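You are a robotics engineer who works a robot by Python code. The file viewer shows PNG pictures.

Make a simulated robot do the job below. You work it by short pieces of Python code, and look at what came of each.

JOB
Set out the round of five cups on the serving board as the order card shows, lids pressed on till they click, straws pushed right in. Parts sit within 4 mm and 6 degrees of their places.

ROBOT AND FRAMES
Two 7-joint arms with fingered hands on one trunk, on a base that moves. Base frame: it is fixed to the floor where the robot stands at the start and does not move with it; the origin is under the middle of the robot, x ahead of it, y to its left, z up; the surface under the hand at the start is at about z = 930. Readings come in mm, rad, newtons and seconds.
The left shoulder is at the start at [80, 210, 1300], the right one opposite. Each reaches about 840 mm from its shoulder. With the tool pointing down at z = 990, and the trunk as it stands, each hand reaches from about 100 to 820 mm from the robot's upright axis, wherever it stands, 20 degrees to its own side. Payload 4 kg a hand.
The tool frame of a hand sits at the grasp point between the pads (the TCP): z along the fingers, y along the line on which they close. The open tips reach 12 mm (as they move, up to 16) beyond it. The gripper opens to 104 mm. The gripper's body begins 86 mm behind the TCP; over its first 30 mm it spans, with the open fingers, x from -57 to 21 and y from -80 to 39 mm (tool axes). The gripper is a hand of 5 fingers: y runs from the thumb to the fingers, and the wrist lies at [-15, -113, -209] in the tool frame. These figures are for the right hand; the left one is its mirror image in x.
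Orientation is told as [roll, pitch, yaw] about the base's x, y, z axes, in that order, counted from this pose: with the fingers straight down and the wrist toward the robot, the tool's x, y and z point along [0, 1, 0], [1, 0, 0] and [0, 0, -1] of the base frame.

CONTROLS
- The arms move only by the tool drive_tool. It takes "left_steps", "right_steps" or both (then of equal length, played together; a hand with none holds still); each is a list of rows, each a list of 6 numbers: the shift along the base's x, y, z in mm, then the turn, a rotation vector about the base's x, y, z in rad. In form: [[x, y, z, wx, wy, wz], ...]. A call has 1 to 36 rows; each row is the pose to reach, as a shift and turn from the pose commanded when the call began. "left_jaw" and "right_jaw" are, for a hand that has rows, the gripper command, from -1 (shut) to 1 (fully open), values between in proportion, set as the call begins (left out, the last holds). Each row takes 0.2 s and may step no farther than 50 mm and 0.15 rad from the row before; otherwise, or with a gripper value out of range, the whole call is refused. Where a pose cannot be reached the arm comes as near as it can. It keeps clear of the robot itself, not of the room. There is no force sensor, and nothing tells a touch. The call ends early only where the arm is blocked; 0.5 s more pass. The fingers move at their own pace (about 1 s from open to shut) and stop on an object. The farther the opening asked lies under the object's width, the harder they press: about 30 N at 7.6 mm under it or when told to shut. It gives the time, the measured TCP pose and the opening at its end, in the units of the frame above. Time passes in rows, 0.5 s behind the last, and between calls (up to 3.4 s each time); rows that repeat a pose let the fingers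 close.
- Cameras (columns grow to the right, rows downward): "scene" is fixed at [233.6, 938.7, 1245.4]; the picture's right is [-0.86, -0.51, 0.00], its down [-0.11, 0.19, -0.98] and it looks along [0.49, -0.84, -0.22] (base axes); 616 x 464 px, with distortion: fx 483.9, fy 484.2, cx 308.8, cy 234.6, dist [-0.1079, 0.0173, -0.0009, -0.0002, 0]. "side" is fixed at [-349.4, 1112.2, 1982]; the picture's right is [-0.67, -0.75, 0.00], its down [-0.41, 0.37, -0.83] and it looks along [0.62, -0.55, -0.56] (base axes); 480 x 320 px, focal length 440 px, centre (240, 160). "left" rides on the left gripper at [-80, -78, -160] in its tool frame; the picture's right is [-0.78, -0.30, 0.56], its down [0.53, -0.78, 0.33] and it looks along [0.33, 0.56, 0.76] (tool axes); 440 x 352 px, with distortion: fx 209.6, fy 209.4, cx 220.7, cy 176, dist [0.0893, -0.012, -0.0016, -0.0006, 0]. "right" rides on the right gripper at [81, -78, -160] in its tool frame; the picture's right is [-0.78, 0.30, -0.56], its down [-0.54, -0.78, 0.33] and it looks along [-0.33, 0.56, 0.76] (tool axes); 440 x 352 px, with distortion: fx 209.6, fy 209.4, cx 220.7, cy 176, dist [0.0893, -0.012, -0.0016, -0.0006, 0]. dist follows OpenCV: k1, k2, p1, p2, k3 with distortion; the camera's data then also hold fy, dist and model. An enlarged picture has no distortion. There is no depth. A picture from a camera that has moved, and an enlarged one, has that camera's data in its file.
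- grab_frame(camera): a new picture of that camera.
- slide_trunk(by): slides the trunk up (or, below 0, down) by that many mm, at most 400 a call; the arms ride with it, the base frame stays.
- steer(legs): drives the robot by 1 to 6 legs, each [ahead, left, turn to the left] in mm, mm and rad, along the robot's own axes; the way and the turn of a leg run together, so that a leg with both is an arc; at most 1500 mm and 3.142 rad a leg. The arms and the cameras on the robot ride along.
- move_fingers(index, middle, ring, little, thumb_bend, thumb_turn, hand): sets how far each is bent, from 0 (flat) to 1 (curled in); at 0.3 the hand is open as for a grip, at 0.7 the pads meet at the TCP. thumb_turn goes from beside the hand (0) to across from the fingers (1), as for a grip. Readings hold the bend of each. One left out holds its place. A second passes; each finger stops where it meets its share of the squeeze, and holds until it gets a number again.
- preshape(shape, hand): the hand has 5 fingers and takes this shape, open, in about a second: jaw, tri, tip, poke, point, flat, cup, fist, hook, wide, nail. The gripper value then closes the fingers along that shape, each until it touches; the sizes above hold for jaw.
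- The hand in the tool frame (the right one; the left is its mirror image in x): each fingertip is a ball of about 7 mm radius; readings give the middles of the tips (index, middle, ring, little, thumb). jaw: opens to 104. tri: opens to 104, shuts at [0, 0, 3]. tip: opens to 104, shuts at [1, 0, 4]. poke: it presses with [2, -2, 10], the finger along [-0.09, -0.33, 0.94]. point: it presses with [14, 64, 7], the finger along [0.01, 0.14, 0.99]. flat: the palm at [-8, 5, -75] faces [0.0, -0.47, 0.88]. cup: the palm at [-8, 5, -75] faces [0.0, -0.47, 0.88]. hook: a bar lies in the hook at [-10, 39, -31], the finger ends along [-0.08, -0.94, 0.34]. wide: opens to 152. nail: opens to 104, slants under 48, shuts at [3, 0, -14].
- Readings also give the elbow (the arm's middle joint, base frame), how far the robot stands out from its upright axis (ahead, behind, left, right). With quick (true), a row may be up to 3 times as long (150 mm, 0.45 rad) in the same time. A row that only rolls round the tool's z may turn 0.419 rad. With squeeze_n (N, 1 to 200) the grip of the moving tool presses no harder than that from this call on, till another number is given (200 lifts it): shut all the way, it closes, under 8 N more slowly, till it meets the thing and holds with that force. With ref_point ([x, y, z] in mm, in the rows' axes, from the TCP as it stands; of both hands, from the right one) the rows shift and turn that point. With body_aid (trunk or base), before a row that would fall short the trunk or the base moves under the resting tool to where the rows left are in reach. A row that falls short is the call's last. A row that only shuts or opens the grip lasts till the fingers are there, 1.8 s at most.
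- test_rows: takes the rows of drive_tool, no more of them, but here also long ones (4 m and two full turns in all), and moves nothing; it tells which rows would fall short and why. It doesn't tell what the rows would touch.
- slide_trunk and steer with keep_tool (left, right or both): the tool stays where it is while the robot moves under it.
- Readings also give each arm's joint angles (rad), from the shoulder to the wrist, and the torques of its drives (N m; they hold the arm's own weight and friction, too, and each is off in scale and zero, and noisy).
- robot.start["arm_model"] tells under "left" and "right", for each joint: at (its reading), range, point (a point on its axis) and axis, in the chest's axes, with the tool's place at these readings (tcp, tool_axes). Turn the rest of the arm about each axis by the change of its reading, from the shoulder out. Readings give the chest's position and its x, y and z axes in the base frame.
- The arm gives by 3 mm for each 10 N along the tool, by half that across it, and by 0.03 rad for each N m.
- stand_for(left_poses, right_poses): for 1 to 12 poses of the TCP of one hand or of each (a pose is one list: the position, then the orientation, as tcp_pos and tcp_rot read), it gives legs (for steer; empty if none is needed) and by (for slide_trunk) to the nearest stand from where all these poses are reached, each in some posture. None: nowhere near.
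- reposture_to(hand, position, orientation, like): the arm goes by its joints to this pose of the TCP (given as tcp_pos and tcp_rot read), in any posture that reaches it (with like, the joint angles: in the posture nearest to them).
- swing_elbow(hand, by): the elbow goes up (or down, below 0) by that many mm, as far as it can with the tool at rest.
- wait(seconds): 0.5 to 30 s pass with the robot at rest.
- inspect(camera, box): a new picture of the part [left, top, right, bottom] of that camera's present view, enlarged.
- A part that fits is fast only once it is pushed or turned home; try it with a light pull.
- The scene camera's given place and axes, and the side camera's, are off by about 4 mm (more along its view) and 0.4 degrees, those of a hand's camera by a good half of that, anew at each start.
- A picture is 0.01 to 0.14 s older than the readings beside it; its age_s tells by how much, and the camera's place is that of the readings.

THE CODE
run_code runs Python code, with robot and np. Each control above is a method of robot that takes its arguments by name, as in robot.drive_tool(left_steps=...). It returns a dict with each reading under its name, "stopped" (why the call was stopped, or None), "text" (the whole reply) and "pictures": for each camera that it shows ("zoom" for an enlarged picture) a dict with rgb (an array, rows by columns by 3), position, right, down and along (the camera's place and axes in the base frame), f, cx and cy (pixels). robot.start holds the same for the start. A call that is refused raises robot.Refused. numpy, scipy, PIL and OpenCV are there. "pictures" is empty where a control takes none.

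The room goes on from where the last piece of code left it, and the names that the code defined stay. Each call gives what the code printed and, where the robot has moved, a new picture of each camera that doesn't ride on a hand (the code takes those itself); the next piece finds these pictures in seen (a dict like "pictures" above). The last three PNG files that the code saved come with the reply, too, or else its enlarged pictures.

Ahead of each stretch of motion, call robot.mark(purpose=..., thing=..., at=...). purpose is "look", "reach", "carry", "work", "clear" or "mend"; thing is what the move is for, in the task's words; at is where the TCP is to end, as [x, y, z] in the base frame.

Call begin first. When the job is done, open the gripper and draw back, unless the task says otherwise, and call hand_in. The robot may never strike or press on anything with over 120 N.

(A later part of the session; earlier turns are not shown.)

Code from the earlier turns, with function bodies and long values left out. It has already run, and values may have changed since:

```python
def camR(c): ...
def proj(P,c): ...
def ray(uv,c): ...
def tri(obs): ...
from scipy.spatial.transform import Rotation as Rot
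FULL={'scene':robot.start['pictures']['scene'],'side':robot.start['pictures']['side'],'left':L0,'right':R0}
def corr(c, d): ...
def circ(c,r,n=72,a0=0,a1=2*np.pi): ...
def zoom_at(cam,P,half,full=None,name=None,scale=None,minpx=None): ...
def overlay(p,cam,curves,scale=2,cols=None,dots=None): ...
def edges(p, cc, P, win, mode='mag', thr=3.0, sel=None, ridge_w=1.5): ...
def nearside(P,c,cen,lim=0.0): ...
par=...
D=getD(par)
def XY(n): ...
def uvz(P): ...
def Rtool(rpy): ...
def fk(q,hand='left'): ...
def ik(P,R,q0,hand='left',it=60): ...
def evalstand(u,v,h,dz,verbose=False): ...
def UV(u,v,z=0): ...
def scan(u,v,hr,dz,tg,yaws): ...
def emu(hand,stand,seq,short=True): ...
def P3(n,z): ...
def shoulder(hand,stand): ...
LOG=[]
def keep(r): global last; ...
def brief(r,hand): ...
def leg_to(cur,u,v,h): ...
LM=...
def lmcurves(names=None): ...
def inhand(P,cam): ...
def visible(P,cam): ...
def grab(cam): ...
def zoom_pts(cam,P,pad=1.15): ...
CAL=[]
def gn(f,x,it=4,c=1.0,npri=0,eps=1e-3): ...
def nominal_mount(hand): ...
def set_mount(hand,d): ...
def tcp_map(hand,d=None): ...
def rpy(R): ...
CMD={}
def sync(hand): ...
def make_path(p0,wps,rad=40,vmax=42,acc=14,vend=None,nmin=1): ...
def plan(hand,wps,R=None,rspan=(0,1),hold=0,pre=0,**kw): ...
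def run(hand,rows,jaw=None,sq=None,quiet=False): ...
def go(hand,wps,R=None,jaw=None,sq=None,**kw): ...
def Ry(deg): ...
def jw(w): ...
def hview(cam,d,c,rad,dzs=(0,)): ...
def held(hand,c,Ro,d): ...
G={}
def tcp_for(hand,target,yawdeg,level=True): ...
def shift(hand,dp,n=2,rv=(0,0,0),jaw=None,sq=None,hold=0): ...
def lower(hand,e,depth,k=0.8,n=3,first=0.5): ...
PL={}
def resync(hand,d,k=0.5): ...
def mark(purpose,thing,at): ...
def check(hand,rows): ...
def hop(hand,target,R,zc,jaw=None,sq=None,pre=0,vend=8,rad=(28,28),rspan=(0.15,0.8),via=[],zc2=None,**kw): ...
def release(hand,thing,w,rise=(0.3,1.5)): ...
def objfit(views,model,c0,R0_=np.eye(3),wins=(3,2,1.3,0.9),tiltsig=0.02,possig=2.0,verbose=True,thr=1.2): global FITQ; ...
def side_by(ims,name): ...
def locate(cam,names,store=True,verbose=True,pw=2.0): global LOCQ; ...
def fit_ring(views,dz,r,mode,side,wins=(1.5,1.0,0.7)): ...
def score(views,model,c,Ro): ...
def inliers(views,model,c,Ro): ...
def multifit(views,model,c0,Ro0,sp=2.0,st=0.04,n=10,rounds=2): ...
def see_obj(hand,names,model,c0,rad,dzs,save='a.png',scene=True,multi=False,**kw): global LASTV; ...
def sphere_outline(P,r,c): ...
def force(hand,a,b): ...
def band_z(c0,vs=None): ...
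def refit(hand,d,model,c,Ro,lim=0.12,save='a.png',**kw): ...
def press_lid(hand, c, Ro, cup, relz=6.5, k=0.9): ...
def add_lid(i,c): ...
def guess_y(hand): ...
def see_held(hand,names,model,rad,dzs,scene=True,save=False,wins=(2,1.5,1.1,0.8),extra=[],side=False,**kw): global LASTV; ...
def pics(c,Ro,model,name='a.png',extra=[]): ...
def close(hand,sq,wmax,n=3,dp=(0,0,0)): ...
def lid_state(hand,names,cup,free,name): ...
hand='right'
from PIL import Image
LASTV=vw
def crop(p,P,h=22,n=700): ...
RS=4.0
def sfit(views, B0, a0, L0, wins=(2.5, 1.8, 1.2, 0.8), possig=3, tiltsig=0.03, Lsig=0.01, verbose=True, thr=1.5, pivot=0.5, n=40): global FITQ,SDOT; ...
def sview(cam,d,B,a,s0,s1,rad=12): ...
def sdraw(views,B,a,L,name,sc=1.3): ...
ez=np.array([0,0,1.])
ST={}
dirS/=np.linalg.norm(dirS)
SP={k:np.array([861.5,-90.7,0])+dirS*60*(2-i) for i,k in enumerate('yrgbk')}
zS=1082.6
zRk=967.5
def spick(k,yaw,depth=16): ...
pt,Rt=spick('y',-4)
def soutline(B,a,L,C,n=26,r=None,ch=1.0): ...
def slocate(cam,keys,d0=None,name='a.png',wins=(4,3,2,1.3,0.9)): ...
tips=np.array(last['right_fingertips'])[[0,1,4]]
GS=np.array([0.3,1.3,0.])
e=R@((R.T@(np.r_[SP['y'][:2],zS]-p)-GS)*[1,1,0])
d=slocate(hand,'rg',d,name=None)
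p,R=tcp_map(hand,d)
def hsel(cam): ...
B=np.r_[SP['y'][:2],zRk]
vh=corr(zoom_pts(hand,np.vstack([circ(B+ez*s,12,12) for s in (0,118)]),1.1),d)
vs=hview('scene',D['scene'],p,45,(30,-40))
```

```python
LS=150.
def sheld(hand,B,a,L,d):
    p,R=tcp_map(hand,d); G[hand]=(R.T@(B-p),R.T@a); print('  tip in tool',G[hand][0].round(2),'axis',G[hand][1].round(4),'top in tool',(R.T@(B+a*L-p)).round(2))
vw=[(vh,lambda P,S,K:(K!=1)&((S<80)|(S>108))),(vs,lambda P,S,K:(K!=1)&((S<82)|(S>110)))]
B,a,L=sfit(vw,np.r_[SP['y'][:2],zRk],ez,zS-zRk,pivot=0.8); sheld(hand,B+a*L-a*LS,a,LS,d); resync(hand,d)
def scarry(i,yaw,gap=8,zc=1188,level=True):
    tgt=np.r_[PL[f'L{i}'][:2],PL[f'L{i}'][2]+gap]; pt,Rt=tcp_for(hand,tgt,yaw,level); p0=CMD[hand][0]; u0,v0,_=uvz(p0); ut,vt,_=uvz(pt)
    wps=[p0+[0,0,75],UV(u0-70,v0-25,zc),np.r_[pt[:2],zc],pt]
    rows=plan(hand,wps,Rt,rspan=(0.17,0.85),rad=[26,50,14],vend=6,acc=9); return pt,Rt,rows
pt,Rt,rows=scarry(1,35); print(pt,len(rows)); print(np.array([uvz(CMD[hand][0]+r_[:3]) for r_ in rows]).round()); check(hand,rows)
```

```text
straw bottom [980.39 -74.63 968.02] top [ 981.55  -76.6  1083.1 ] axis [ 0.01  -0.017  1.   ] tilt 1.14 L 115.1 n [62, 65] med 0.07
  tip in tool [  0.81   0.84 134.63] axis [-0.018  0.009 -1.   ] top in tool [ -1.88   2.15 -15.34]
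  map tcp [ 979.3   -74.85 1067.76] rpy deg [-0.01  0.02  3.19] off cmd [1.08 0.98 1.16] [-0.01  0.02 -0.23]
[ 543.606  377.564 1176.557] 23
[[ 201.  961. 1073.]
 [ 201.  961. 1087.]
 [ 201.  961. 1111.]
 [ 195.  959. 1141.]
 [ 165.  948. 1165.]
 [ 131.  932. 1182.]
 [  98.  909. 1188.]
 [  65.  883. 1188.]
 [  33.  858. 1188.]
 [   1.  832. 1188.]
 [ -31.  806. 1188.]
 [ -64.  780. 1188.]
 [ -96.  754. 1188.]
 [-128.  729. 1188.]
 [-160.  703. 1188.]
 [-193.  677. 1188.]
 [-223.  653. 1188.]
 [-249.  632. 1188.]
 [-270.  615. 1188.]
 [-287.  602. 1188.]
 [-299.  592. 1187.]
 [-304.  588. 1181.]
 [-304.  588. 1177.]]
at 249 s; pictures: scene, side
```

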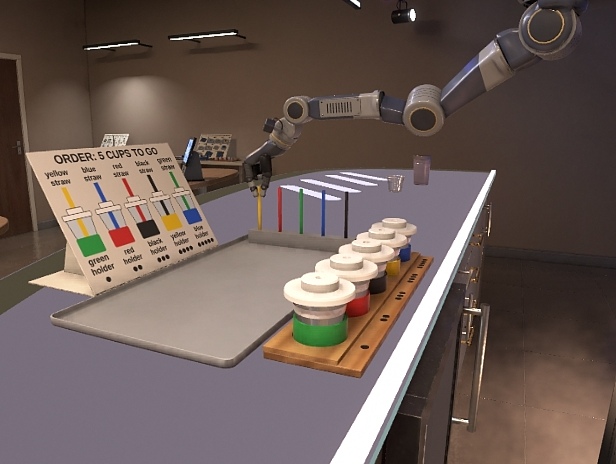

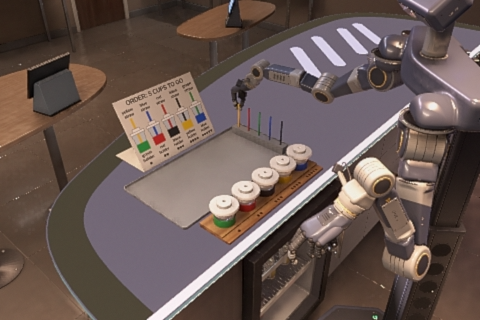

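```python
def scarry(i,yaw,gap=8,zc=1188,level=True):
    tgt=np.r_[PL[f'L{i}'][:2],PL[f'L{i}'][2]+gap]; pt,Rt=tcp_for(hand,tgt,yaw,level); p0=CMD[hand][0]; u0,v0,_=uvz(p0); ut,vt,_=uvz(pt)
    wps=[p0+[0,0,84],UV(u0-65,v0-25,zc),np.r_[pt[:2],zc],pt]
    rows=plan(hand,wps,Rt,rspan=(0.17,0.85),rad=[26,50,14],vend=6,acc=9); return pt,Rt,rows
pt,Rt,rows=scarry(1,35); check(hand,rows)
mark('carry','yellow straw',pt); run(hand,rows); print(last['right_fingertips'])
d=locate(hand,['D1','D2','T1','T2']); p,R=tcp_map(hand,d); B0=p+R@G[hand][0]; a0=R@G[hand][1]; print(B0,a0)
grab('scene'); vh=sview(hand,d,B0,a0,-10,150,14); vs=sview('scene',D['scene'],B0,a0,-15,155,10)
sdraw([(vh,0),(vs,0)],B0,a0,LS,'a.png',1.8)
```

```text
t 254.5 rows 23 stop None tcp [544.6, 379.2, 1178.3] err [0.994 1.636 1.743] rot [-0.017, -0.008, 0.74] w 0.0 elbow uvz [  45.  514. 1259.]
[[8.5, 0.4, 3.2], [-10.0, 2.9, 2.1], [-25.6, -4.0, -65.6], [-36.4, -6.1, -69.9], [-0.2, -2.3, 0.0]]
  locate right ['D1', 'D2', 'T1', 'T2'] n 282 med 0.07 d [-2.06 -0.99 -5.25] [-0.16  0.09 -0.04]
[ 545.336  378.548 1042.631] [0.002 0.    1.   ]
at 255 s; pictures: scene, side, a.png
```

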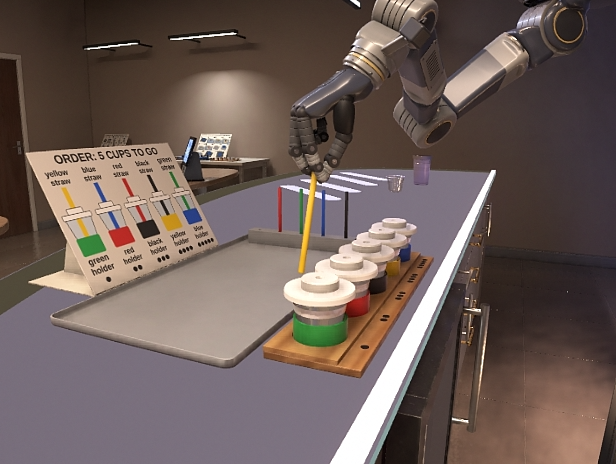

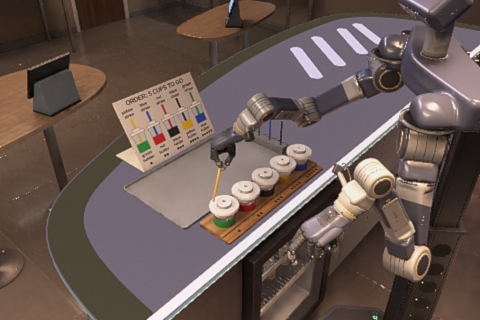

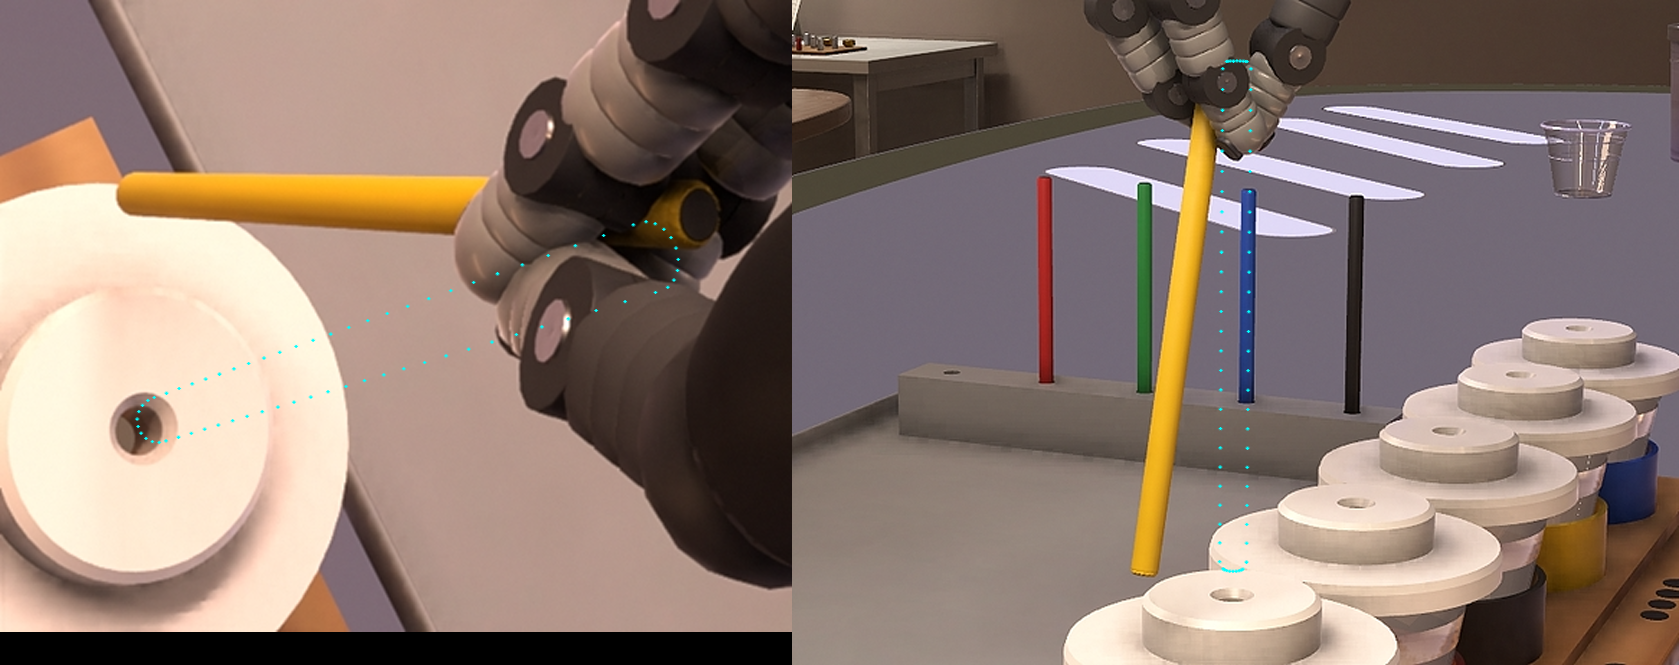

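```python
def pix(p,u,v,sc): return np.array([u,v])/sc
print(vh['rgb'].shape,vs['rgb'].shape, last['right_fingertips'], {k:v for k,v in last.items() if 'right' in k and 'bend' in k or 'finger' in k})
```

```text
(351, 440, 3) (462, 616, 3) [[8.5, 0.4, 3.2], [-10.0, 2.9, 2.1], [-25.6, -4.0, -65.6], [-36.4, -6.1, -69.9], [-0.2, -2.3, 0.0]] {'left_fingertips': [[-8.3, 52.5, 3.6], [9.1, 51.8, 3.1], [25.1, -7.3, -55.9], [36.4, -7.9, -61.8], [-0.5, -52.9, 2.8]], 'right_bend': [0.71, 0.71, 1.0, 1.0, 0.72, 1.0], 'right_fingertips': [[8.5, 0.4, 3.2], [-10.0, 2.9, 2.1], [-25.6, -4.0, -65.6], [-36.4, -6.1, -69.9], [-0.2, -2.3, 0.0]]}
at 255 s; pictures: none, as the robot has not moved
```

```python
sc_h,sc_s=1.8,1.8*0.8
tip,e1=tri([(np.array([127,193])/sc_h,vh),(np.array([1144-792,574])/sc_s,vs)]); print(tip,e1)
# top: on the hand ray, 150 from the tip
rr=ray(np.array([700,215])/sc_h,vh); ts=np.linspace(120,220,1001); Q=vh['position']+ts[:,None]*rr; top=Q[np.argmin(np.abs(np.linalg.norm(Q-tip,axis=1)-150))]; a0=(top-tip)/150; print(top,a0)
grab('side'); vh=sview(hand,d,tip,a0,-10,155,12); vs=sview('scene',D['scene'],tip,a0,-10,155,10); vd=sview('side',D['side'],tip,a0,-10,155,10)
vw=[(vh,lambda P,S,K:(S<85)|(K==2)),(vs,lambda P,S,K:(S<118)),(vd,lambda P,S,K:(S<112))]
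B,a,L=sfit(vw,tip,a0,150,Lsig=3,pivot=0.3); sheld(hand,B,a,L,d)
sdraw(vw,B,a,L,'a.png',1.3)
p,R=tcp_map(hand,d)
side_by([overlay(hview('scene',D['scene'],p,22,(30,-15)),None,[],1.4),overlay(hview('side',D['side'],p,22,(30,-15)),None,[],1.8)],'b.png')
tips=np.array(last['right_fingertips'])[[0,1,4]]
for t in tips: print(t,'dist to axis %.2f'%np.linalg.norm(np.cross(t-G[hand][0],G[hand][1])), 'foot',(G[hand][0]+G[hand][1]*((t-G[hand][0])@G[hand][1])).round(1))
```

```text
[ 551.359  419.069 1050.622] [0.386 0.386]
[ 551.372  380.845 1195.657] [ 0.    -0.255  0.967]
  straw bottom [ 552.18  418.33 1050.59] top [ 550.94  380.89 1196.29] axis [-0.008 -0.249  0.968] tilt 14.44 L 150.4 n [58, 67, 65] med 0.08
  tip in tool [ 25.36  32.83 126.48] axis [-0.194 -0.167 -0.967] top in tool [ -3.84   7.64 -18.93]
[8.5 0.4 3.2] dist to axis 13.60 foot [ 0.5 11.4  2.9]
[-10.    2.9   2.1] dist to axis 12.90 foot [-0.3 10.7 -1.2]
[-0.2 -2.3  0. ] dist to axis 13.03 foot [-0.5 10.6 -2.1]
at 255 s; pictures: a.png, b.png
```

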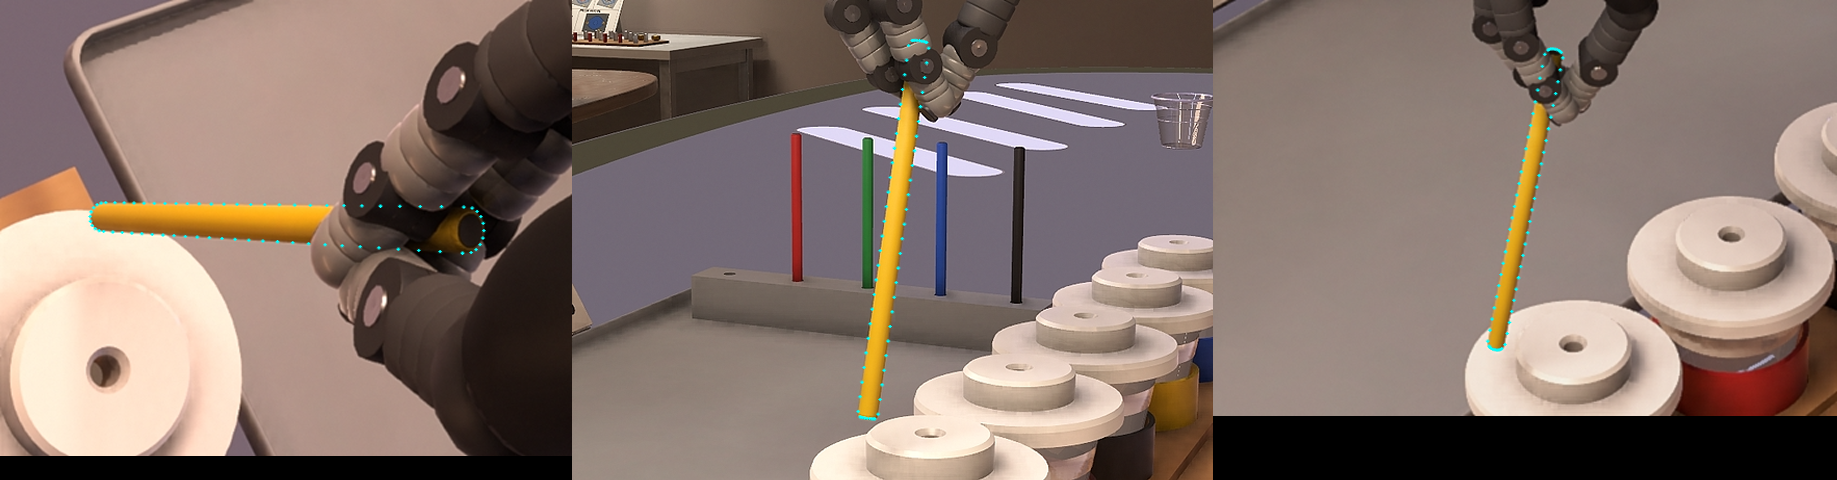

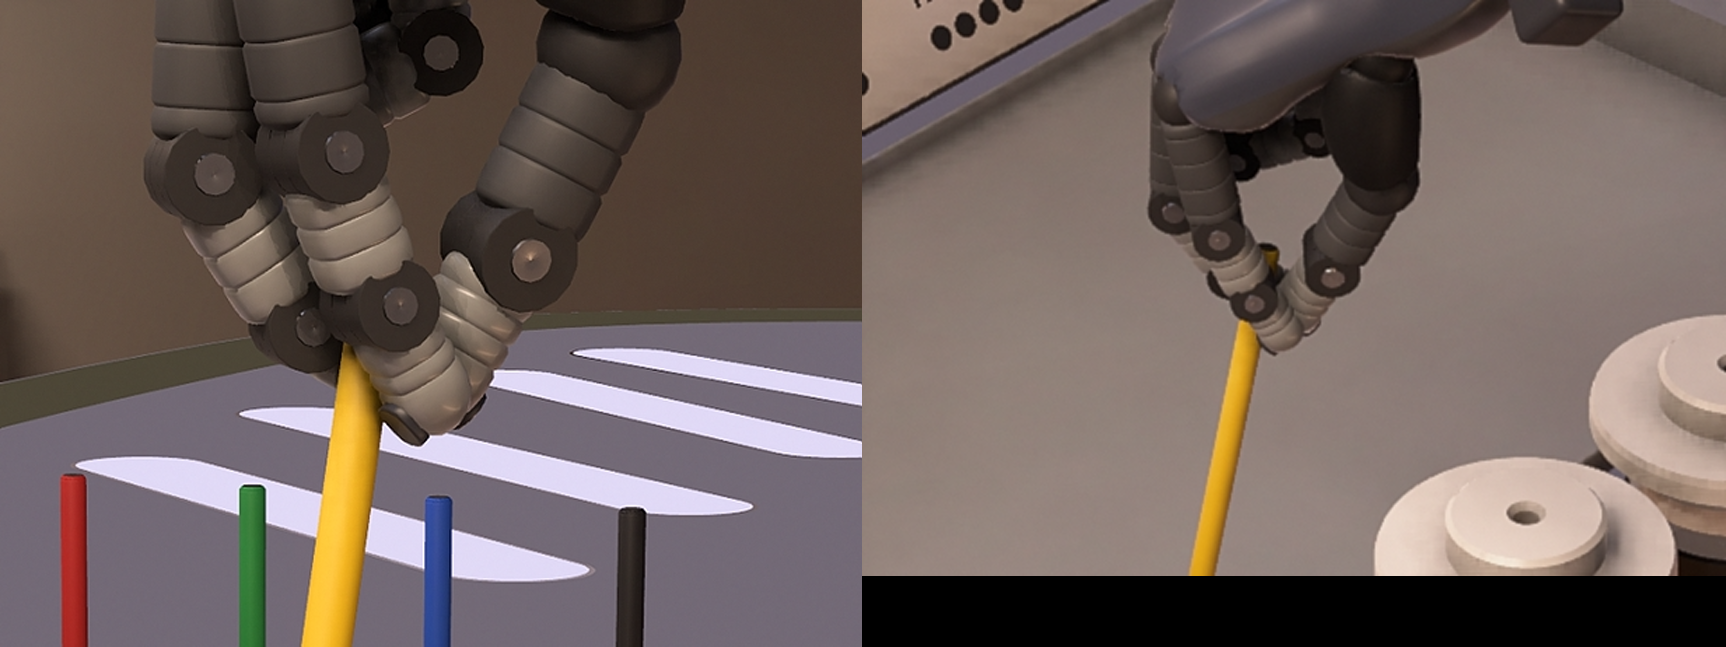

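```python
print(robot.start.keys()); print(robot.start['arm_model']['right'].keys() if isinstance(robot.start['arm_model']['right'],dict) else type(robot.start['arm_model']['right']))
seenb=set()
for r_ in LOG:
    if 'right_bend' in r_:
        key=tuple(r_['right_bend'])
        if key in seenb: continue
        seenb.add(key); t=np.array(r_['right_fingertips']); print(r_['time'],r_['right_bend'],r_['right_gripper_width'],t[0],t[1],t[4])
print(last['text'])
```

```text
dict_keys(['stopped', 'text', 'time', 'left_tcp_pos', 'left_tcp_rot', 'left_gripper_width', 'left_shape', 'left_bend', 'left_fingertips', 'left_joint angles', 'left_joint torques', 'left_elbow', 'right_tcp_pos', 'right_tcp_rot', 'right_gripper_width', 'right_shape', 'right_bend', 'right_fingertips', 'right_joint angles', 'right_joint torques', 'right_elbow', 'trunk travel left (down, up)', 'robot x, y, heading', 'stands out', 'chest position', 'chest axes', 'pictures', 'arm_model'])
dict_keys(['at', 'range', 'point', 'axis', 'slides', 'tcp', 'tool_axes'])
2.3 [0.3, 0.3, 0.3, 0.3, 0.3, 0.97] 103.6 [ 6.3 58.2  2.8] [-11.7  59.4   4.1] [ -0.5 -59.2   1.5]
145.4 [0.31, 0.3, 0.92, 0.92, 0.3, 0.97] 102.0 [ 7.9 58.4  2.6] [-9.3 59.   4. ] [ -0.5 -59.2   1.5]
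148.4 [0.31, 0.3, 0.95, 0.96, 0.3, 0.97] 102.0 [ 7.9 58.4  2.6] [-9.3 59.   4. ] [ -0.1 -60.6   1.9]
151.5 [0.42, 0.42, 0.98, 0.99, 0.44, 0.99] 70.0 [ 9.4 42.8  4.3] [-9.1 44.6  2.7] [  0.1 -42.4   2.7]
155.7 [0.43, 0.42, 1.0, 1.0, 0.44, 1.0] 69.3 [ 9.4 42.8  4.3] [-8.6 42.6  4.3] [ -0.7 -42.4   3. ]
156.8 [0.43, 0.42, 1.0, 1.0, 0.44, 0.99] 69.5 [ 9.4 42.8  4.3] [-8.6 42.6  4.3] [ -0.7 -42.4   3. ]
159.4 [0.3, 0.3, 0.95, 0.97, 0.29, 0.97] 103.4 [ 9.4 58.4  3.6] [-9.1 59.   4.3] [  0.  -59.1   1.6]
162.2 [0.3, 0.3, 0.95, 0.96, 0.3, 0.97] 103.6 [ 9.4 58.4  3.6] [-9.1 59.   4.3] [  0.  -59.1   1.6]
164.1 [0.42, 0.42, 0.99, 1.0, 0.44, 0.99] 69.8 [ 9.3 43.2  4.3] [-9.5 44.5  3.8] [  0.5 -42.9   3. ]
166.8 [0.42, 0.42, 1.0, 1.0, 0.44, 0.99] 69.6 [ 9.3 43.2  4.3] [-9.5 44.5  3.8] [  0.4 -42.4   2.6]
173.7 [0.32, 0.3, 0.95, 0.96, 0.34, 0.97] 95.3 [ 9.8 58.5  3.5] [-8.9 59.1  4.2] [ -0.3 -60.4   1.6]
184.3 [0.38, 0.4, 0.95, 0.96, 0.38, 0.98] 81.9 [ 8.5 49.3  4.4] [-8.9 47.2  4.9] [ -0.7 -51.3   2.4]
188.4 [0.38, 0.41, 1.0, 1.0, 0.41, 0.99] 78.1 [ 8.5 49.3  4.4] [-8.4 44.7  4.2] [ -0.8 -49.3   3. ]
190.1 [0.38, 0.41, 1.0, 1.0, 0.39, 0.99] 79.7 [ 8.5 49.3  4.4] [-8.4 44.7  4.2] [ -0.8 -49.3   3. ]
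192.8 [0.31, 0.3, 0.95, 0.96, 0.32, 0.97] 100.3 [ 9.2 58.6  3.3] [-9.2 59.5  3.6] [  0.3 -59.9   2.5]
196.2 [0.44, 0.44, 0.95, 0.96, 0.43, 0.99] 69.8 [ 9.  40.6  3.3] [-9.7 41.   4.6] [ -0.4 -41.8   3.4]
197.5 [0.53, 0.53, 0.95, 0.96, 0.49, 1.0] 48.5 [ 8.9 28.1  3.9] [-9.  30.   3.5] [  0.4 -36.    2.4]
198.0 [0.54, 0.54, 0.98, 1.0, 0.52, 1.0] 43.8 [ 8.9 28.1  3.9] [-9.4 28.3  4.2] [  0.5 -32.2   3.1]
201.3 [0.54, 0.54, 1.0, 1.0, 0.52, 1.0] 43.4 [ 8.9 28.1  3.9] [-9.4 28.3  4.2] [  0.5 -32.2   3.1]
203.1 [0.54, 0.55, 1.0, 1.0, 0.54, 1.0] 43.7 [ 8.9 28.1  3.9] [-8.6 27.2  3.7] [  0.2 -31.8   3.2]
207.9 [0.3, 0.3, 0.95, 0.96, 0.32, 0.97] 101.4 [ 8.1 58.5  3. ] [-8.9 59.1  4.3] [ -0.4 -60.5   2.3]
214.5 [0.33, 0.43, 0.95, 0.96, 0.33, 0.97] 90.2 [ 7.7 54.8  4.4] [-8.9 42.9  3.4] [ -0.8 -57.8   3.2]
215.0 [0.33, 0.43, 0.97, 0.98, 0.33, 0.98] 90.2 [ 7.3 52.8  5.2] [-8.9 42.9  3.4] [  0.4 -54.2   2.5]
215.5 [0.33, 0.43, 0.99, 1.0, 0.33, 0.98] 89.8 [ 7.7 52.7  5.2] [-8.2 42.2  3.5] [  0.3 -55.7   3. ]
219.5 [0.34, 0.43, 1.0, 1.0, 0.34, 0.98] 89.4 [ 7.7 52.7  5.2] [-8.2 42.2  3.5] [ -1.  -54.3   3.7]
221.2 [0.33, 0.43, 1.0, 1.0, 0.35, 0.98] 88.5 [ 7.7 52.7  5.2] [-8.2 42.2  3.5] [ -0.2 -54.    2.8]
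227.6 [0.3, 0.3, 0.95, 0.96, 0.34, 0.97] 97.9 [ 8.5 57.8  3.2] [-9.9 58.9  4. ] [  0.7 -58.4   1.7]
232.7 [0.44, 0.44, 0.95, 0.96, 0.44, 0.99] 68.0 [ 8.  41.2  3.8] [-8.4 41.3  4. ] [ -0.2 -41.9   3. ]
233.9 [0.52, 0.52, 0.95, 0.96, 0.51, 1.0] 47.8 [ 9.2 30.5  4.2] [-8.9 31.2  4. ] [  0.  -31.9   2.9]
234.4 [0.53, 0.53, 0.98, 0.99, 0.53, 1.0] 45.8 [ 9.8 29.5  4.2] [-9.4 29.6  3.1] [ -0.5 -31.5   3.2]
237.6 [0.53, 0.53, 1.0, 1.0, 0.53, 1.0] 44.9 [ 9.8 29.5  4.2] [-9.  28.8  4.1] [  1.1 -31.1   3.2]
243.1 [0.45, 0.45, 0.95, 0.96, 0.47, 0.99] 62.9 [ 8.9 38.7  3.6] [-9.4 39.7  4.2] [ -0.2 -40.7   2.8]
247.7 [0.58, 0.59, 0.95, 0.96, 0.59, 1.0] 28.1 [ 9.3 22.7  4.4] [-8.3 22.2  3.3] [ -0.2 -22.1   3. ]
249.0 [0.7, 0.7, 0.95, 0.96, 0.7, 1.0] 0.0 [9.  4.7 5. ] [-8.5  7.4  5.4] [-0.3 -9.4  4.2]
254.5 [0.71, 0.71, 1.0, 1.0, 0.72, 1.0] 0.0 [8.5 0.4 3.2] [-10.    2.9   2.1] [-0.2 -2.3  0. ]
time: 254.5
left_tcp_pos: [89.2, 482.5, 1209.5]
left_tcp_rot: [0.002, -0.004, 1.145]
left_gripper_width: 90.1
left_shape: tri
left_bend: [0.35, 0.35, 0.95, 0.96, 0.35, 0.98]
left_fingertips: [[-8.3, 52.5, 3.6], [9.1, 51.8, 3.1], [25.1, -7.3, -55.9], [36.4, -7.9, -61.8], [-0.5, -52.9, 2.8]]
left_joint angles: [1.429, 0.424, -0.675, 2.346, 0.492, -1.97, 0.04]
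left_joint torques: [-0.29, 5.5, 2.16, 2.73, -0.07, 0.99, -0.01]
left_elbow: [-46.9, 265.9, 1149.4]
right_tcp_pos: [544.6, 379.2, 1178.3]
right_tcp_rot: [-0.017, -0.008, 0.74]
right_gripper_width: 0.0
right_shape: tri
right_bend: [0.71, 0.71, 1.0, 1.0, 0.72, 1.0]
right_fingertips: [[8.5, 0.4, 3.2], [-10.0, 2.9, 2.1], [-25.6, -4.0, -65.6], [-36.4, -6.1, -69.9], [-0.2, -2.3, 0.0]]
right_joint angles: [0.073, 1.005, -0.932, 1.368, 0.295, -1.564, 0.846]
right_joint torques: [-0.99, 11.92, 3.76, 3.44, -0.92, 0.63, 0.07]
right_elbow: [515.2, 21.4, 1258.9]
right joints allow a turn about the tool's z of: [1.571, -2.094]
trunk travel left (down, up): [-805.0, 35.0]
robot x, y, heading: [109.0, -21.3, 0.756]
stands out: [636.0, 270.0, 449.0, 314.0]
chest position: [113.0, -20.4, 1430.1]
chest axes: [[0.7285, 0.685, -0.0023], [-0.685, 0.7285, -0.0008], [0.0011, 0.0022, 1.0]]
at 255 s; pictures: none, as the robot has not moved
```

```python
LS=150.
def srows(hand,B,a,Bt,p,n=4,at=(0,0,1),f=None):
    rv=np.cross(a,at); s=np.linalg.norm(rv); rv=rv/s*np.arcsin(s) if s>1e-9 else rv
    f=(1-np.cos(np.pi*np.linspace(0,1,n+1)[1:]))/2 if f is None else f
    return [[float(q) for q in np.r_[(Bt-B)*x+Rot.from_rotvec(rv*x).apply(p-B)-(p-B),rv*x]] for x in f]
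def see_straw(hand,names,smin=0,name='a.png',side=True,hmax=85,wins=(3,2,1.3,0.9),Lsig=0.01):
    global LASTV
    d=locate(hand,names); p,R=tcp_map(hand,d); B0=p+R@G[hand][0]; a0=R@G[hand][1]
    grab('scene'); grab('side'); sg=-(B0-p)@a0   # place of the grip along the straw
    lo=max(smin-6,-8); m=lambda S,K,top:(S>=smin)&(S<top)&((K!=1)|(smin<=0))
    vw=[(sview(hand,d,B0,a0,lo,155,12),lambda P,S,K:m(S,K,sg-42)|(K==2)),(sview('scene',D['scene'],B0,a0,lo,155,10),lambda P,S,K:m(S,K,sg-13)|((K==2)&(smin>0)))]
    if side: vw.append((sview('side',D['side'],B0,a0,lo,155,10),lambda P,S,K:m(S,K,sg-20)))
    LASTV=vw; B,a,L=sfit(vw,B0,a0,LS,wins=wins,Lsig=Lsig,pivot=0.7); sheld(hand,B,a,L,d)
    if name: sdraw(vw,B,a,L,name,1.25)
    return d,p,B,a
resync(hand,d); H1=PL['L1'].copy(); print(H1)
rows=srows(hand,B,a,H1+[0,0,6],p,5); print(np.array(rows).round(2)); check(hand,rows)
mark('mend','yellow straw',CMD[hand][0]+rows[-1][:3]); run(hand,rows); print(last['right_fingertips'])
NM=['D1','D2','T1','T2']
d,p,B,a=see_straw(hand,NM); print('tip-hole',B-H1)
```

```text
map tcp [ 543.03  378.41 1177.25] rpy deg [-0.96 -0.41 42.54] off cmd [-0.57  0.85  0.69] [-0.02  0.11  0.12]
[ 546.173  377.737 1033.945]
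[[-0.47 -0.82 -0.09 -0.02  0.    0.  ]
 [-1.71 -2.88 -0.67 -0.09  0.    0.  ]
 [-3.23 -5.27 -2.09 -0.16  0.01  0.  ]
 [-4.46 -7.12 -3.83 -0.23  0.01  0.  ]
 [-4.92 -7.81 -4.63 -0.25  0.01  0.  ]]
t 255.8 rows 5 stop None tcp [539.2, 369.9, 1173.0] err [ 0.806 -0.274  0.726] rot [-0.199, 0.166, 0.725] w 0.0 elbow uvz [   5.  517. 1292.]
[[8.5, 0.4, 3.2], [-10.0, 2.9, 2.1], [-25.6, -4.0, -65.6], [-36.4, -6.1, -69.9], [-0.2, -2.3, 0.0]]
  locate right ['D1', 'D2', 'T1', 'T2'] n 151 med 0.44 d [-0.32 -0.42 -4.78] [-0.07  0.03 -0.06]
  straw bottom [ 546.97  377.81 1039.54] top [ 546.89  376.28 1189.52] axis [-0.001 -0.01   1.   ] tilt 0.94 L 150.0 n [56, 69, 65] med 0.12
  tip in tool [ 28.14  32.77 127.88] axis [-0.203 -0.17  -0.964] top in tool [ -2.23   7.27 -16.77]
tip-hole [0.793 0.077 5.598]
at 256 s; pictures: scene, side, a.png
```

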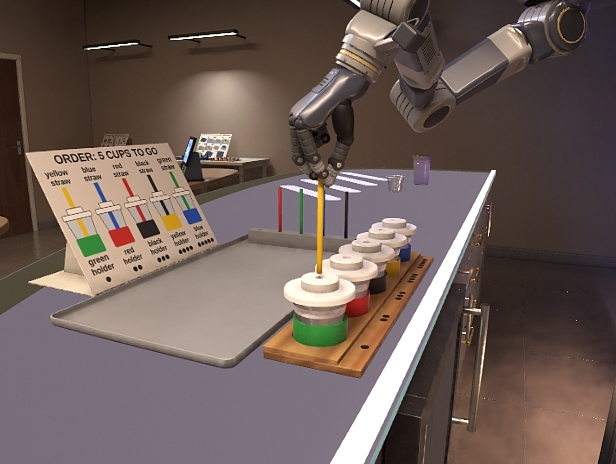

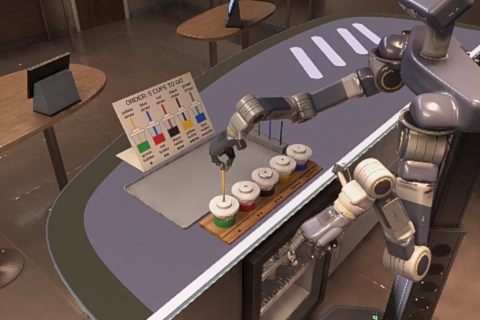

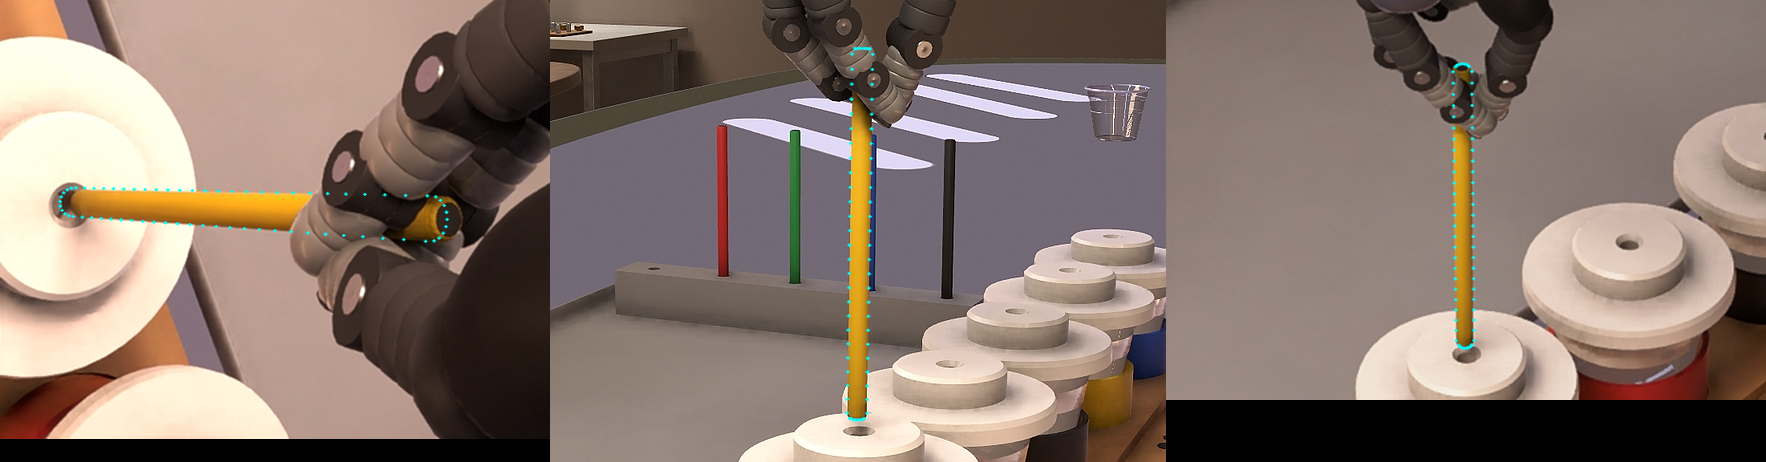

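```python
def locate2(cam,names,starts=None,verbose=True,pw=2.0,excl=None):
    global LOCQ,LOCI
    grab(cam); items=[]
    for g in [[n for n in LM if n.startswith(g)] for g in names]:
        P=np.vstack(lmcurves(g)); vis=visible(P,cam)
        if vis.mean()<0.25: continue
        p=zoom_pts(cam,P[vis],1.3)
        for n in g:
            for z,rr,mode,m in LM[n]:
                C=circ([par['x'+n],par['y'+n],par[z]],par[rr],m); sel=visible(C,cam)
                if rr=='rLk': sel&=nearside(C,p,C.mean(0),0.2)
                if excl==n and rr=='rLh': continue
                items.append((p,C,sel,mode,n))
    sg=np.array([1.2,1.2,.8,.0013,.0013,.0013]); best=None
    if starts is None: starts=[CAL[-1]['d'],D[cam]]+[D[cam]+np.r_[a,b,0,0,0,0] for a,b in((-2,-2),(-2,2),(2,2),(2,-2),(-3,0),(3,0),(0,3),(0,-3))]
    for d0 in starts:
        x=(d0-D[cam])/sg
        for w in [2.2,1.6,1.2,0.9]:
            ms=[]
            for p,C,sel,mode,n in items:
                cc=corr(p,D[cam]+x*sg); ppm=p['f']/((C.mean(0)-cc['position'])@camR(cc)[2])
                i,M,N=edges(p,cc,C,max(w*ppm,1.5),mode,2.0,sel,ridge_w=ppm)
                if len(i): ms.append((p,C[i],M,N,ppm,0.3))
            f=lambda x: np.concatenate([x*(pw*w if w>1 else pw/2)]+[np.sum((proj(C,corr(p,D[cam]+x*sg))-M)*N,1)/ppm/sd for p,C,M,N,ppm,sd in ms])
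            x,r=gn(f,x,3,max(1,w),6)
        q=np.median(np.abs(r[6:]))*0.3; sc=np.exp(-0.5*r[6:]**2).sum()
        if best is None or sc>best[0]: best=(sc,q,x,len(r))
        if q<0.1 and len(r)>0.75*sum(i[2].sum() for i in items): break
    sc,LOCQ,x,n=best; d=D[cam]+x*sg; LOCI=items
    if verbose: print('  locate',cam,sorted({i[4][:2] for i in items}),'n',n,'med %.2f'%LOCQ,'d',d[:3].round(2),np.degrees(d[3:]).round(2))
    CAL.append(dict(cam=cam,nom={k:FULL[cam][k] for k in('position','right','down','along')},d=d,read=last)); return d
def see_straw(hand,names,smin=0,name='a.png',side=True,wins=(3,2,1.3,0.9),Lsig=0.01,excl=None):
    global LASTV
    d=locate2(hand,names,excl=excl); p,R=tcp_map(hand,d); B0=p+R@G[hand][0]; a0=R@G[hand][1]
    grab('scene'); grab('side'); sg=-(B0-p)@a0
    lo=max(smin-6,-8); m=lambda S,K,top:(S>=smin)&(S<top)&((K!=1)|(smin<=0))
    vw=[(sview(hand,d,B0,a0,lo,155,12),lambda P,S,K:m(S,K,sg-42)|(K==2)),(sview('scene',D['scene'],B0,a0,lo,155,10),lambda P,S,K:m(S,K,sg-13))]
    if side: vw.append((sview('side',D['side'],B0,a0,lo,155,10),lambda P,S,K:m(S,K,sg-20)|(K==2)))
    LASTV=vw; B,a,L=sfit(vw,B0,a0,LS,wins=wins,Lsig=Lsig,pivot=0.7); sheld(hand,B,a,L,d)
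    if name: sdraw(vw,B,a,L,name,1.25)
    return d,p,B,a
G[hand]=(np.array([25.36,32.83,126.48]),np.array([-0.194,-0.167,-0.967]))
d,p,B,a=see_straw(hand,NM); print('tip-hole',B-H1)
tp=[sview(hand,d,B,a,-8,6,12),sview('scene',D['scene'],B,a,-8,8,12)]
side_by([overlay(q,None,[soutline(B,a,LS,q['position'])[0],circ(H1,6.4,24)],1.5) for q in tp],'b.png')
```

```text
locate right ['D1', 'D2', 'T1', 'T2'] n 284 med 0.06 d [-2.88 -1.43 -5.  ] [-0.11 -0.01 -0.09]
code91:30: RuntimeWarning: invalid value encountered in arccos
  if verbose: print('  straw bottom',B.round(2),'top',(B+a*L).round(2),'axis',a.round(4),'tilt %.2f'%np.degrees(np.arccos(a[2])),'L %.1f'%L,'n',[len(m) for m in SDOT],'med %.2f'%FITQ)
  straw bottom [ 546.65  378.31 1040.04] top [ 546.35  377.07 1190.09] axis [-0.002 -0.008  1.   ] tilt nan L 150.0 n [60, 69, 72] med 0.12
  tip in tool [ 25.98  33.16 126.23] axis [-0.2   -0.171 -0.965] top in tool [ -4.04   7.52 -18.53]
tip-hole [0.481 0.573 6.099]
at 256 s; pictures: a.png, b.png
```

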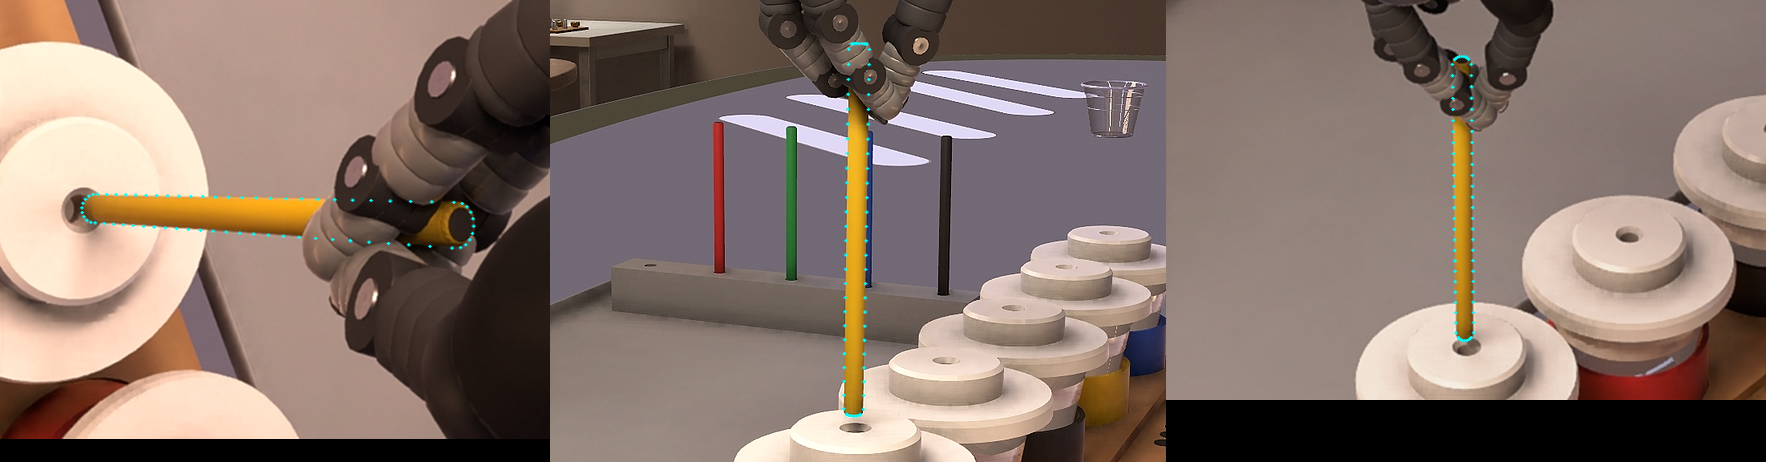

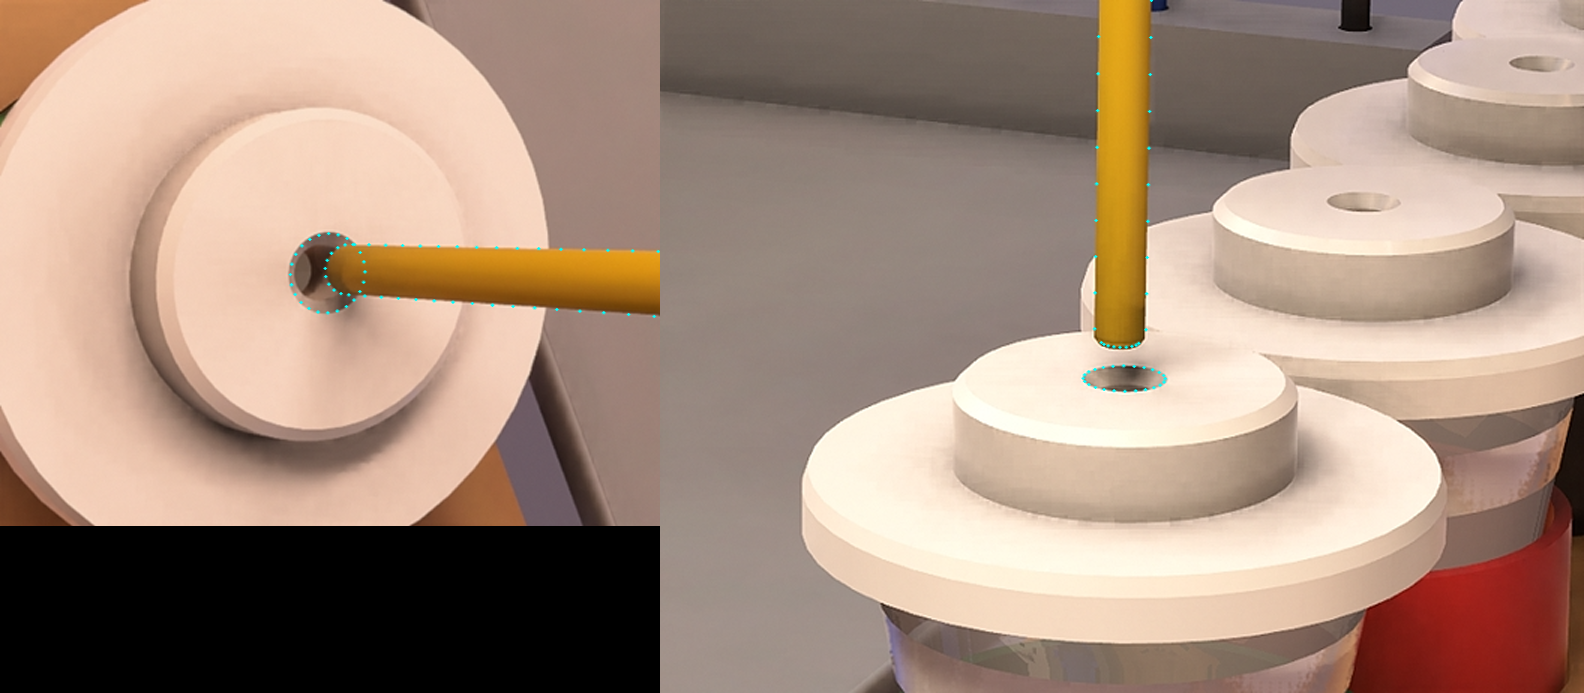

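```python
G[hand]=(G[hand][0],G[hand][1]/np.linalg.norm(G[hand][1])); a=a/np.linalg.norm(a); free=last
def sinsert(hand,B,a,H,p,depths,k=0.8):
    r0=np.array(srows(hand,B,a,B+k*(H-B)*[1,1,0],p,1)[0]); h=B[2]-H[2]
    return [[float(q) for q in r0+[0,0,-(h+z),0,0,0]] for z in depths]
rows=sinsert(hand,B,a,H1,p,[-4,-1,3,8,14,20]); print(np.array(rows).round(3))
mark('work','yellow straw',CMD[hand][0]+[0,0,-93]); run(hand,rows)
d,p,B,a=see_straw(hand,NM,smin=24,excl='T1'); print('tip-hole',B-H1,force(hand,free,last), last['right_fingertips'])
```

```text
[[ -0.12    0.634  -2.021  -0.008   0.002   0.   ]
 [ -0.12    0.634  -5.021  -0.008   0.002   0.   ]
 [ -0.12    0.634  -9.021  -0.008   0.002   0.   ]
 [ -0.12    0.634 -14.021  -0.008   0.002   0.   ]
 [ -0.12    0.634 -20.021  -0.008   0.002   0.   ]
 [ -0.12    0.634 -26.021  -0.008   0.002   0.   ]]
t 257.4 rows 6 stop None tcp [538.0, 369.9, 1146.9] err [-0.275 -0.908  0.647] rot [-0.208, 0.176, 0.724] w 0.0 elbow uvz [   9.  508. 1277.]
  locate right ['D1', 'D2', 'T1', 'T2'] n 236 med 0.05 d [-1.09 -1.56 -4.29] [-0.11  0.07 -0.13]
  straw bottom [ 546.2   377.09 1013.71] top [ 545.01  377.37 1163.7 ] axis [-0.008  0.002  1.   ] tilt 0.47 L 150.0 n [43, 52, 55] med 0.10
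  tip in tool [ 25.69  34.38 125.79] axis [-0.196 -0.179 -0.964] top in tool [ -3.73   7.48 -18.82]
tip-hole [  0.027  -0.649 -20.235] [-0.2  0.6 -0.2] [[8.5, 0.4, 3.2], [-10.0, 2.9, 2.1], [-25.6, -4.0, -65.6], [-36.4, -6.1, -69.9], [-0.2, -2.3, 0.0]]
at 257 s; pictures: scene, side, a.png
```

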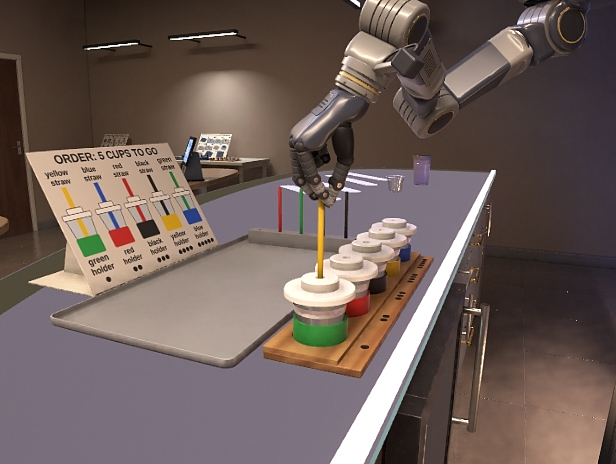

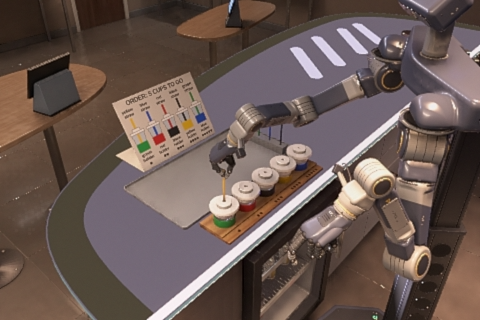

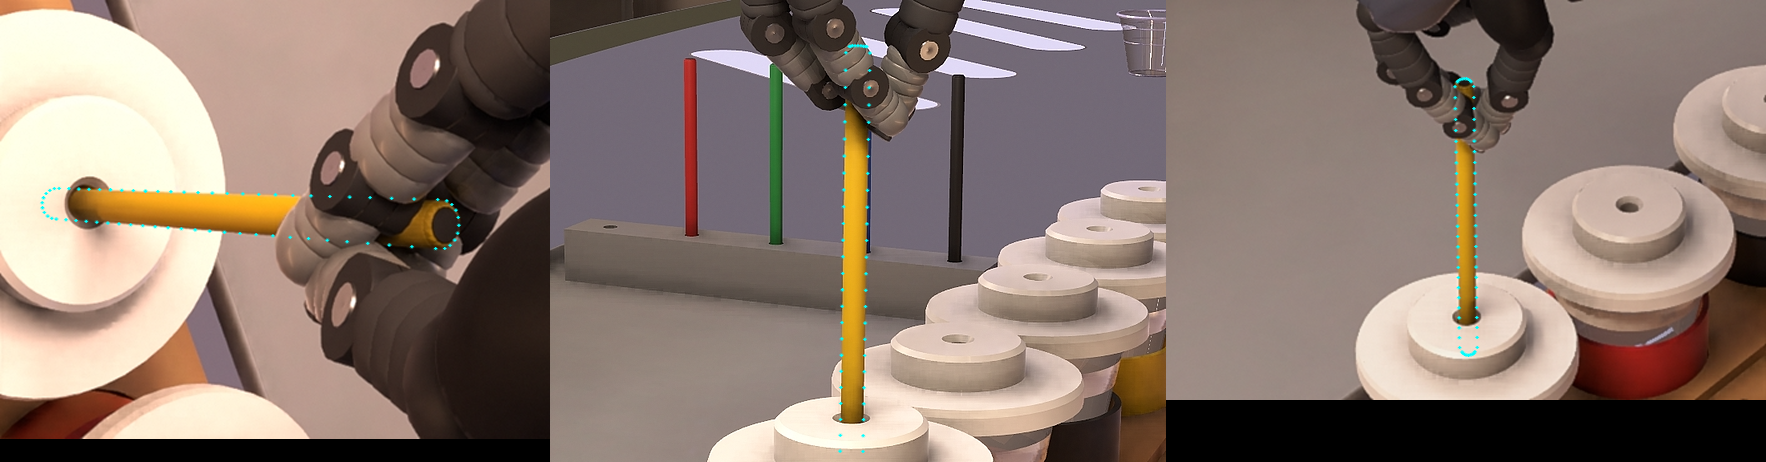

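```python
h=H1[2]-B[2]; dxy=(H1-(B+a*140))[:2]*0.6; print(dxy)
rows=[[float(dxy[0]),float(dxy[1]),float(-(z-h)),0.,0.,0.] for z in (27,38,50,62,72,79,84,87,88.5)]
run(hand,rows)
d,p,B,a=see_straw(hand,NM,smin=93,excl='T1'); print('tip',B,'tip-hole',B-H1,force(hand,free,last), last['right_fingertips'])
side_by([overlay(hview(cam,D[cam],P3('R1',1000),55,(-60,100)),None,[],s) for cam,s in (('scene',1.5),('side',1.8))],'b.png')
```

```text
[0.649 0.23 ]
t 259.5 rows 9 stop None tcp [540.4, 371.2, 1078.9] err [1.477 0.162 0.912] rot [-0.208, 0.176, 0.724] w 0.0 elbow uvz [  22.  496. 1255.]
  locate right ['D1', 'D2', 'T1', 'T2'] n 219 med 0.06 d [-3.53 -0.56 -5.41] [-0.1  -0.01 -0.06]
  straw bottom [544.82 378.03 945.17] top [ 548.14  378.13 1095.14] axis [0.022 0.001 1.   ] tilt 1.27 L 150.0 n [3, 14, 16] med 0.09
  tip in tool [ 28.57  32.38 126.25] axis [-0.217 -0.158 -0.963] top in tool [ -4.05   8.74 -18.24]
tip [544.823 378.028 945.175] tip-hole [ -1.349   0.291 -88.77 ] [-1.4  0.5 -2.4] [[8.5, 0.4, 3.2], [-10.0, 1.9, 1.8], [-25.6, -4.0, -65.6], [-36.4, -6.1, -69.9], [-0.2, -2.3, 0.0]]
at 259 s; pictures: scene, side, a.png, b.png
```

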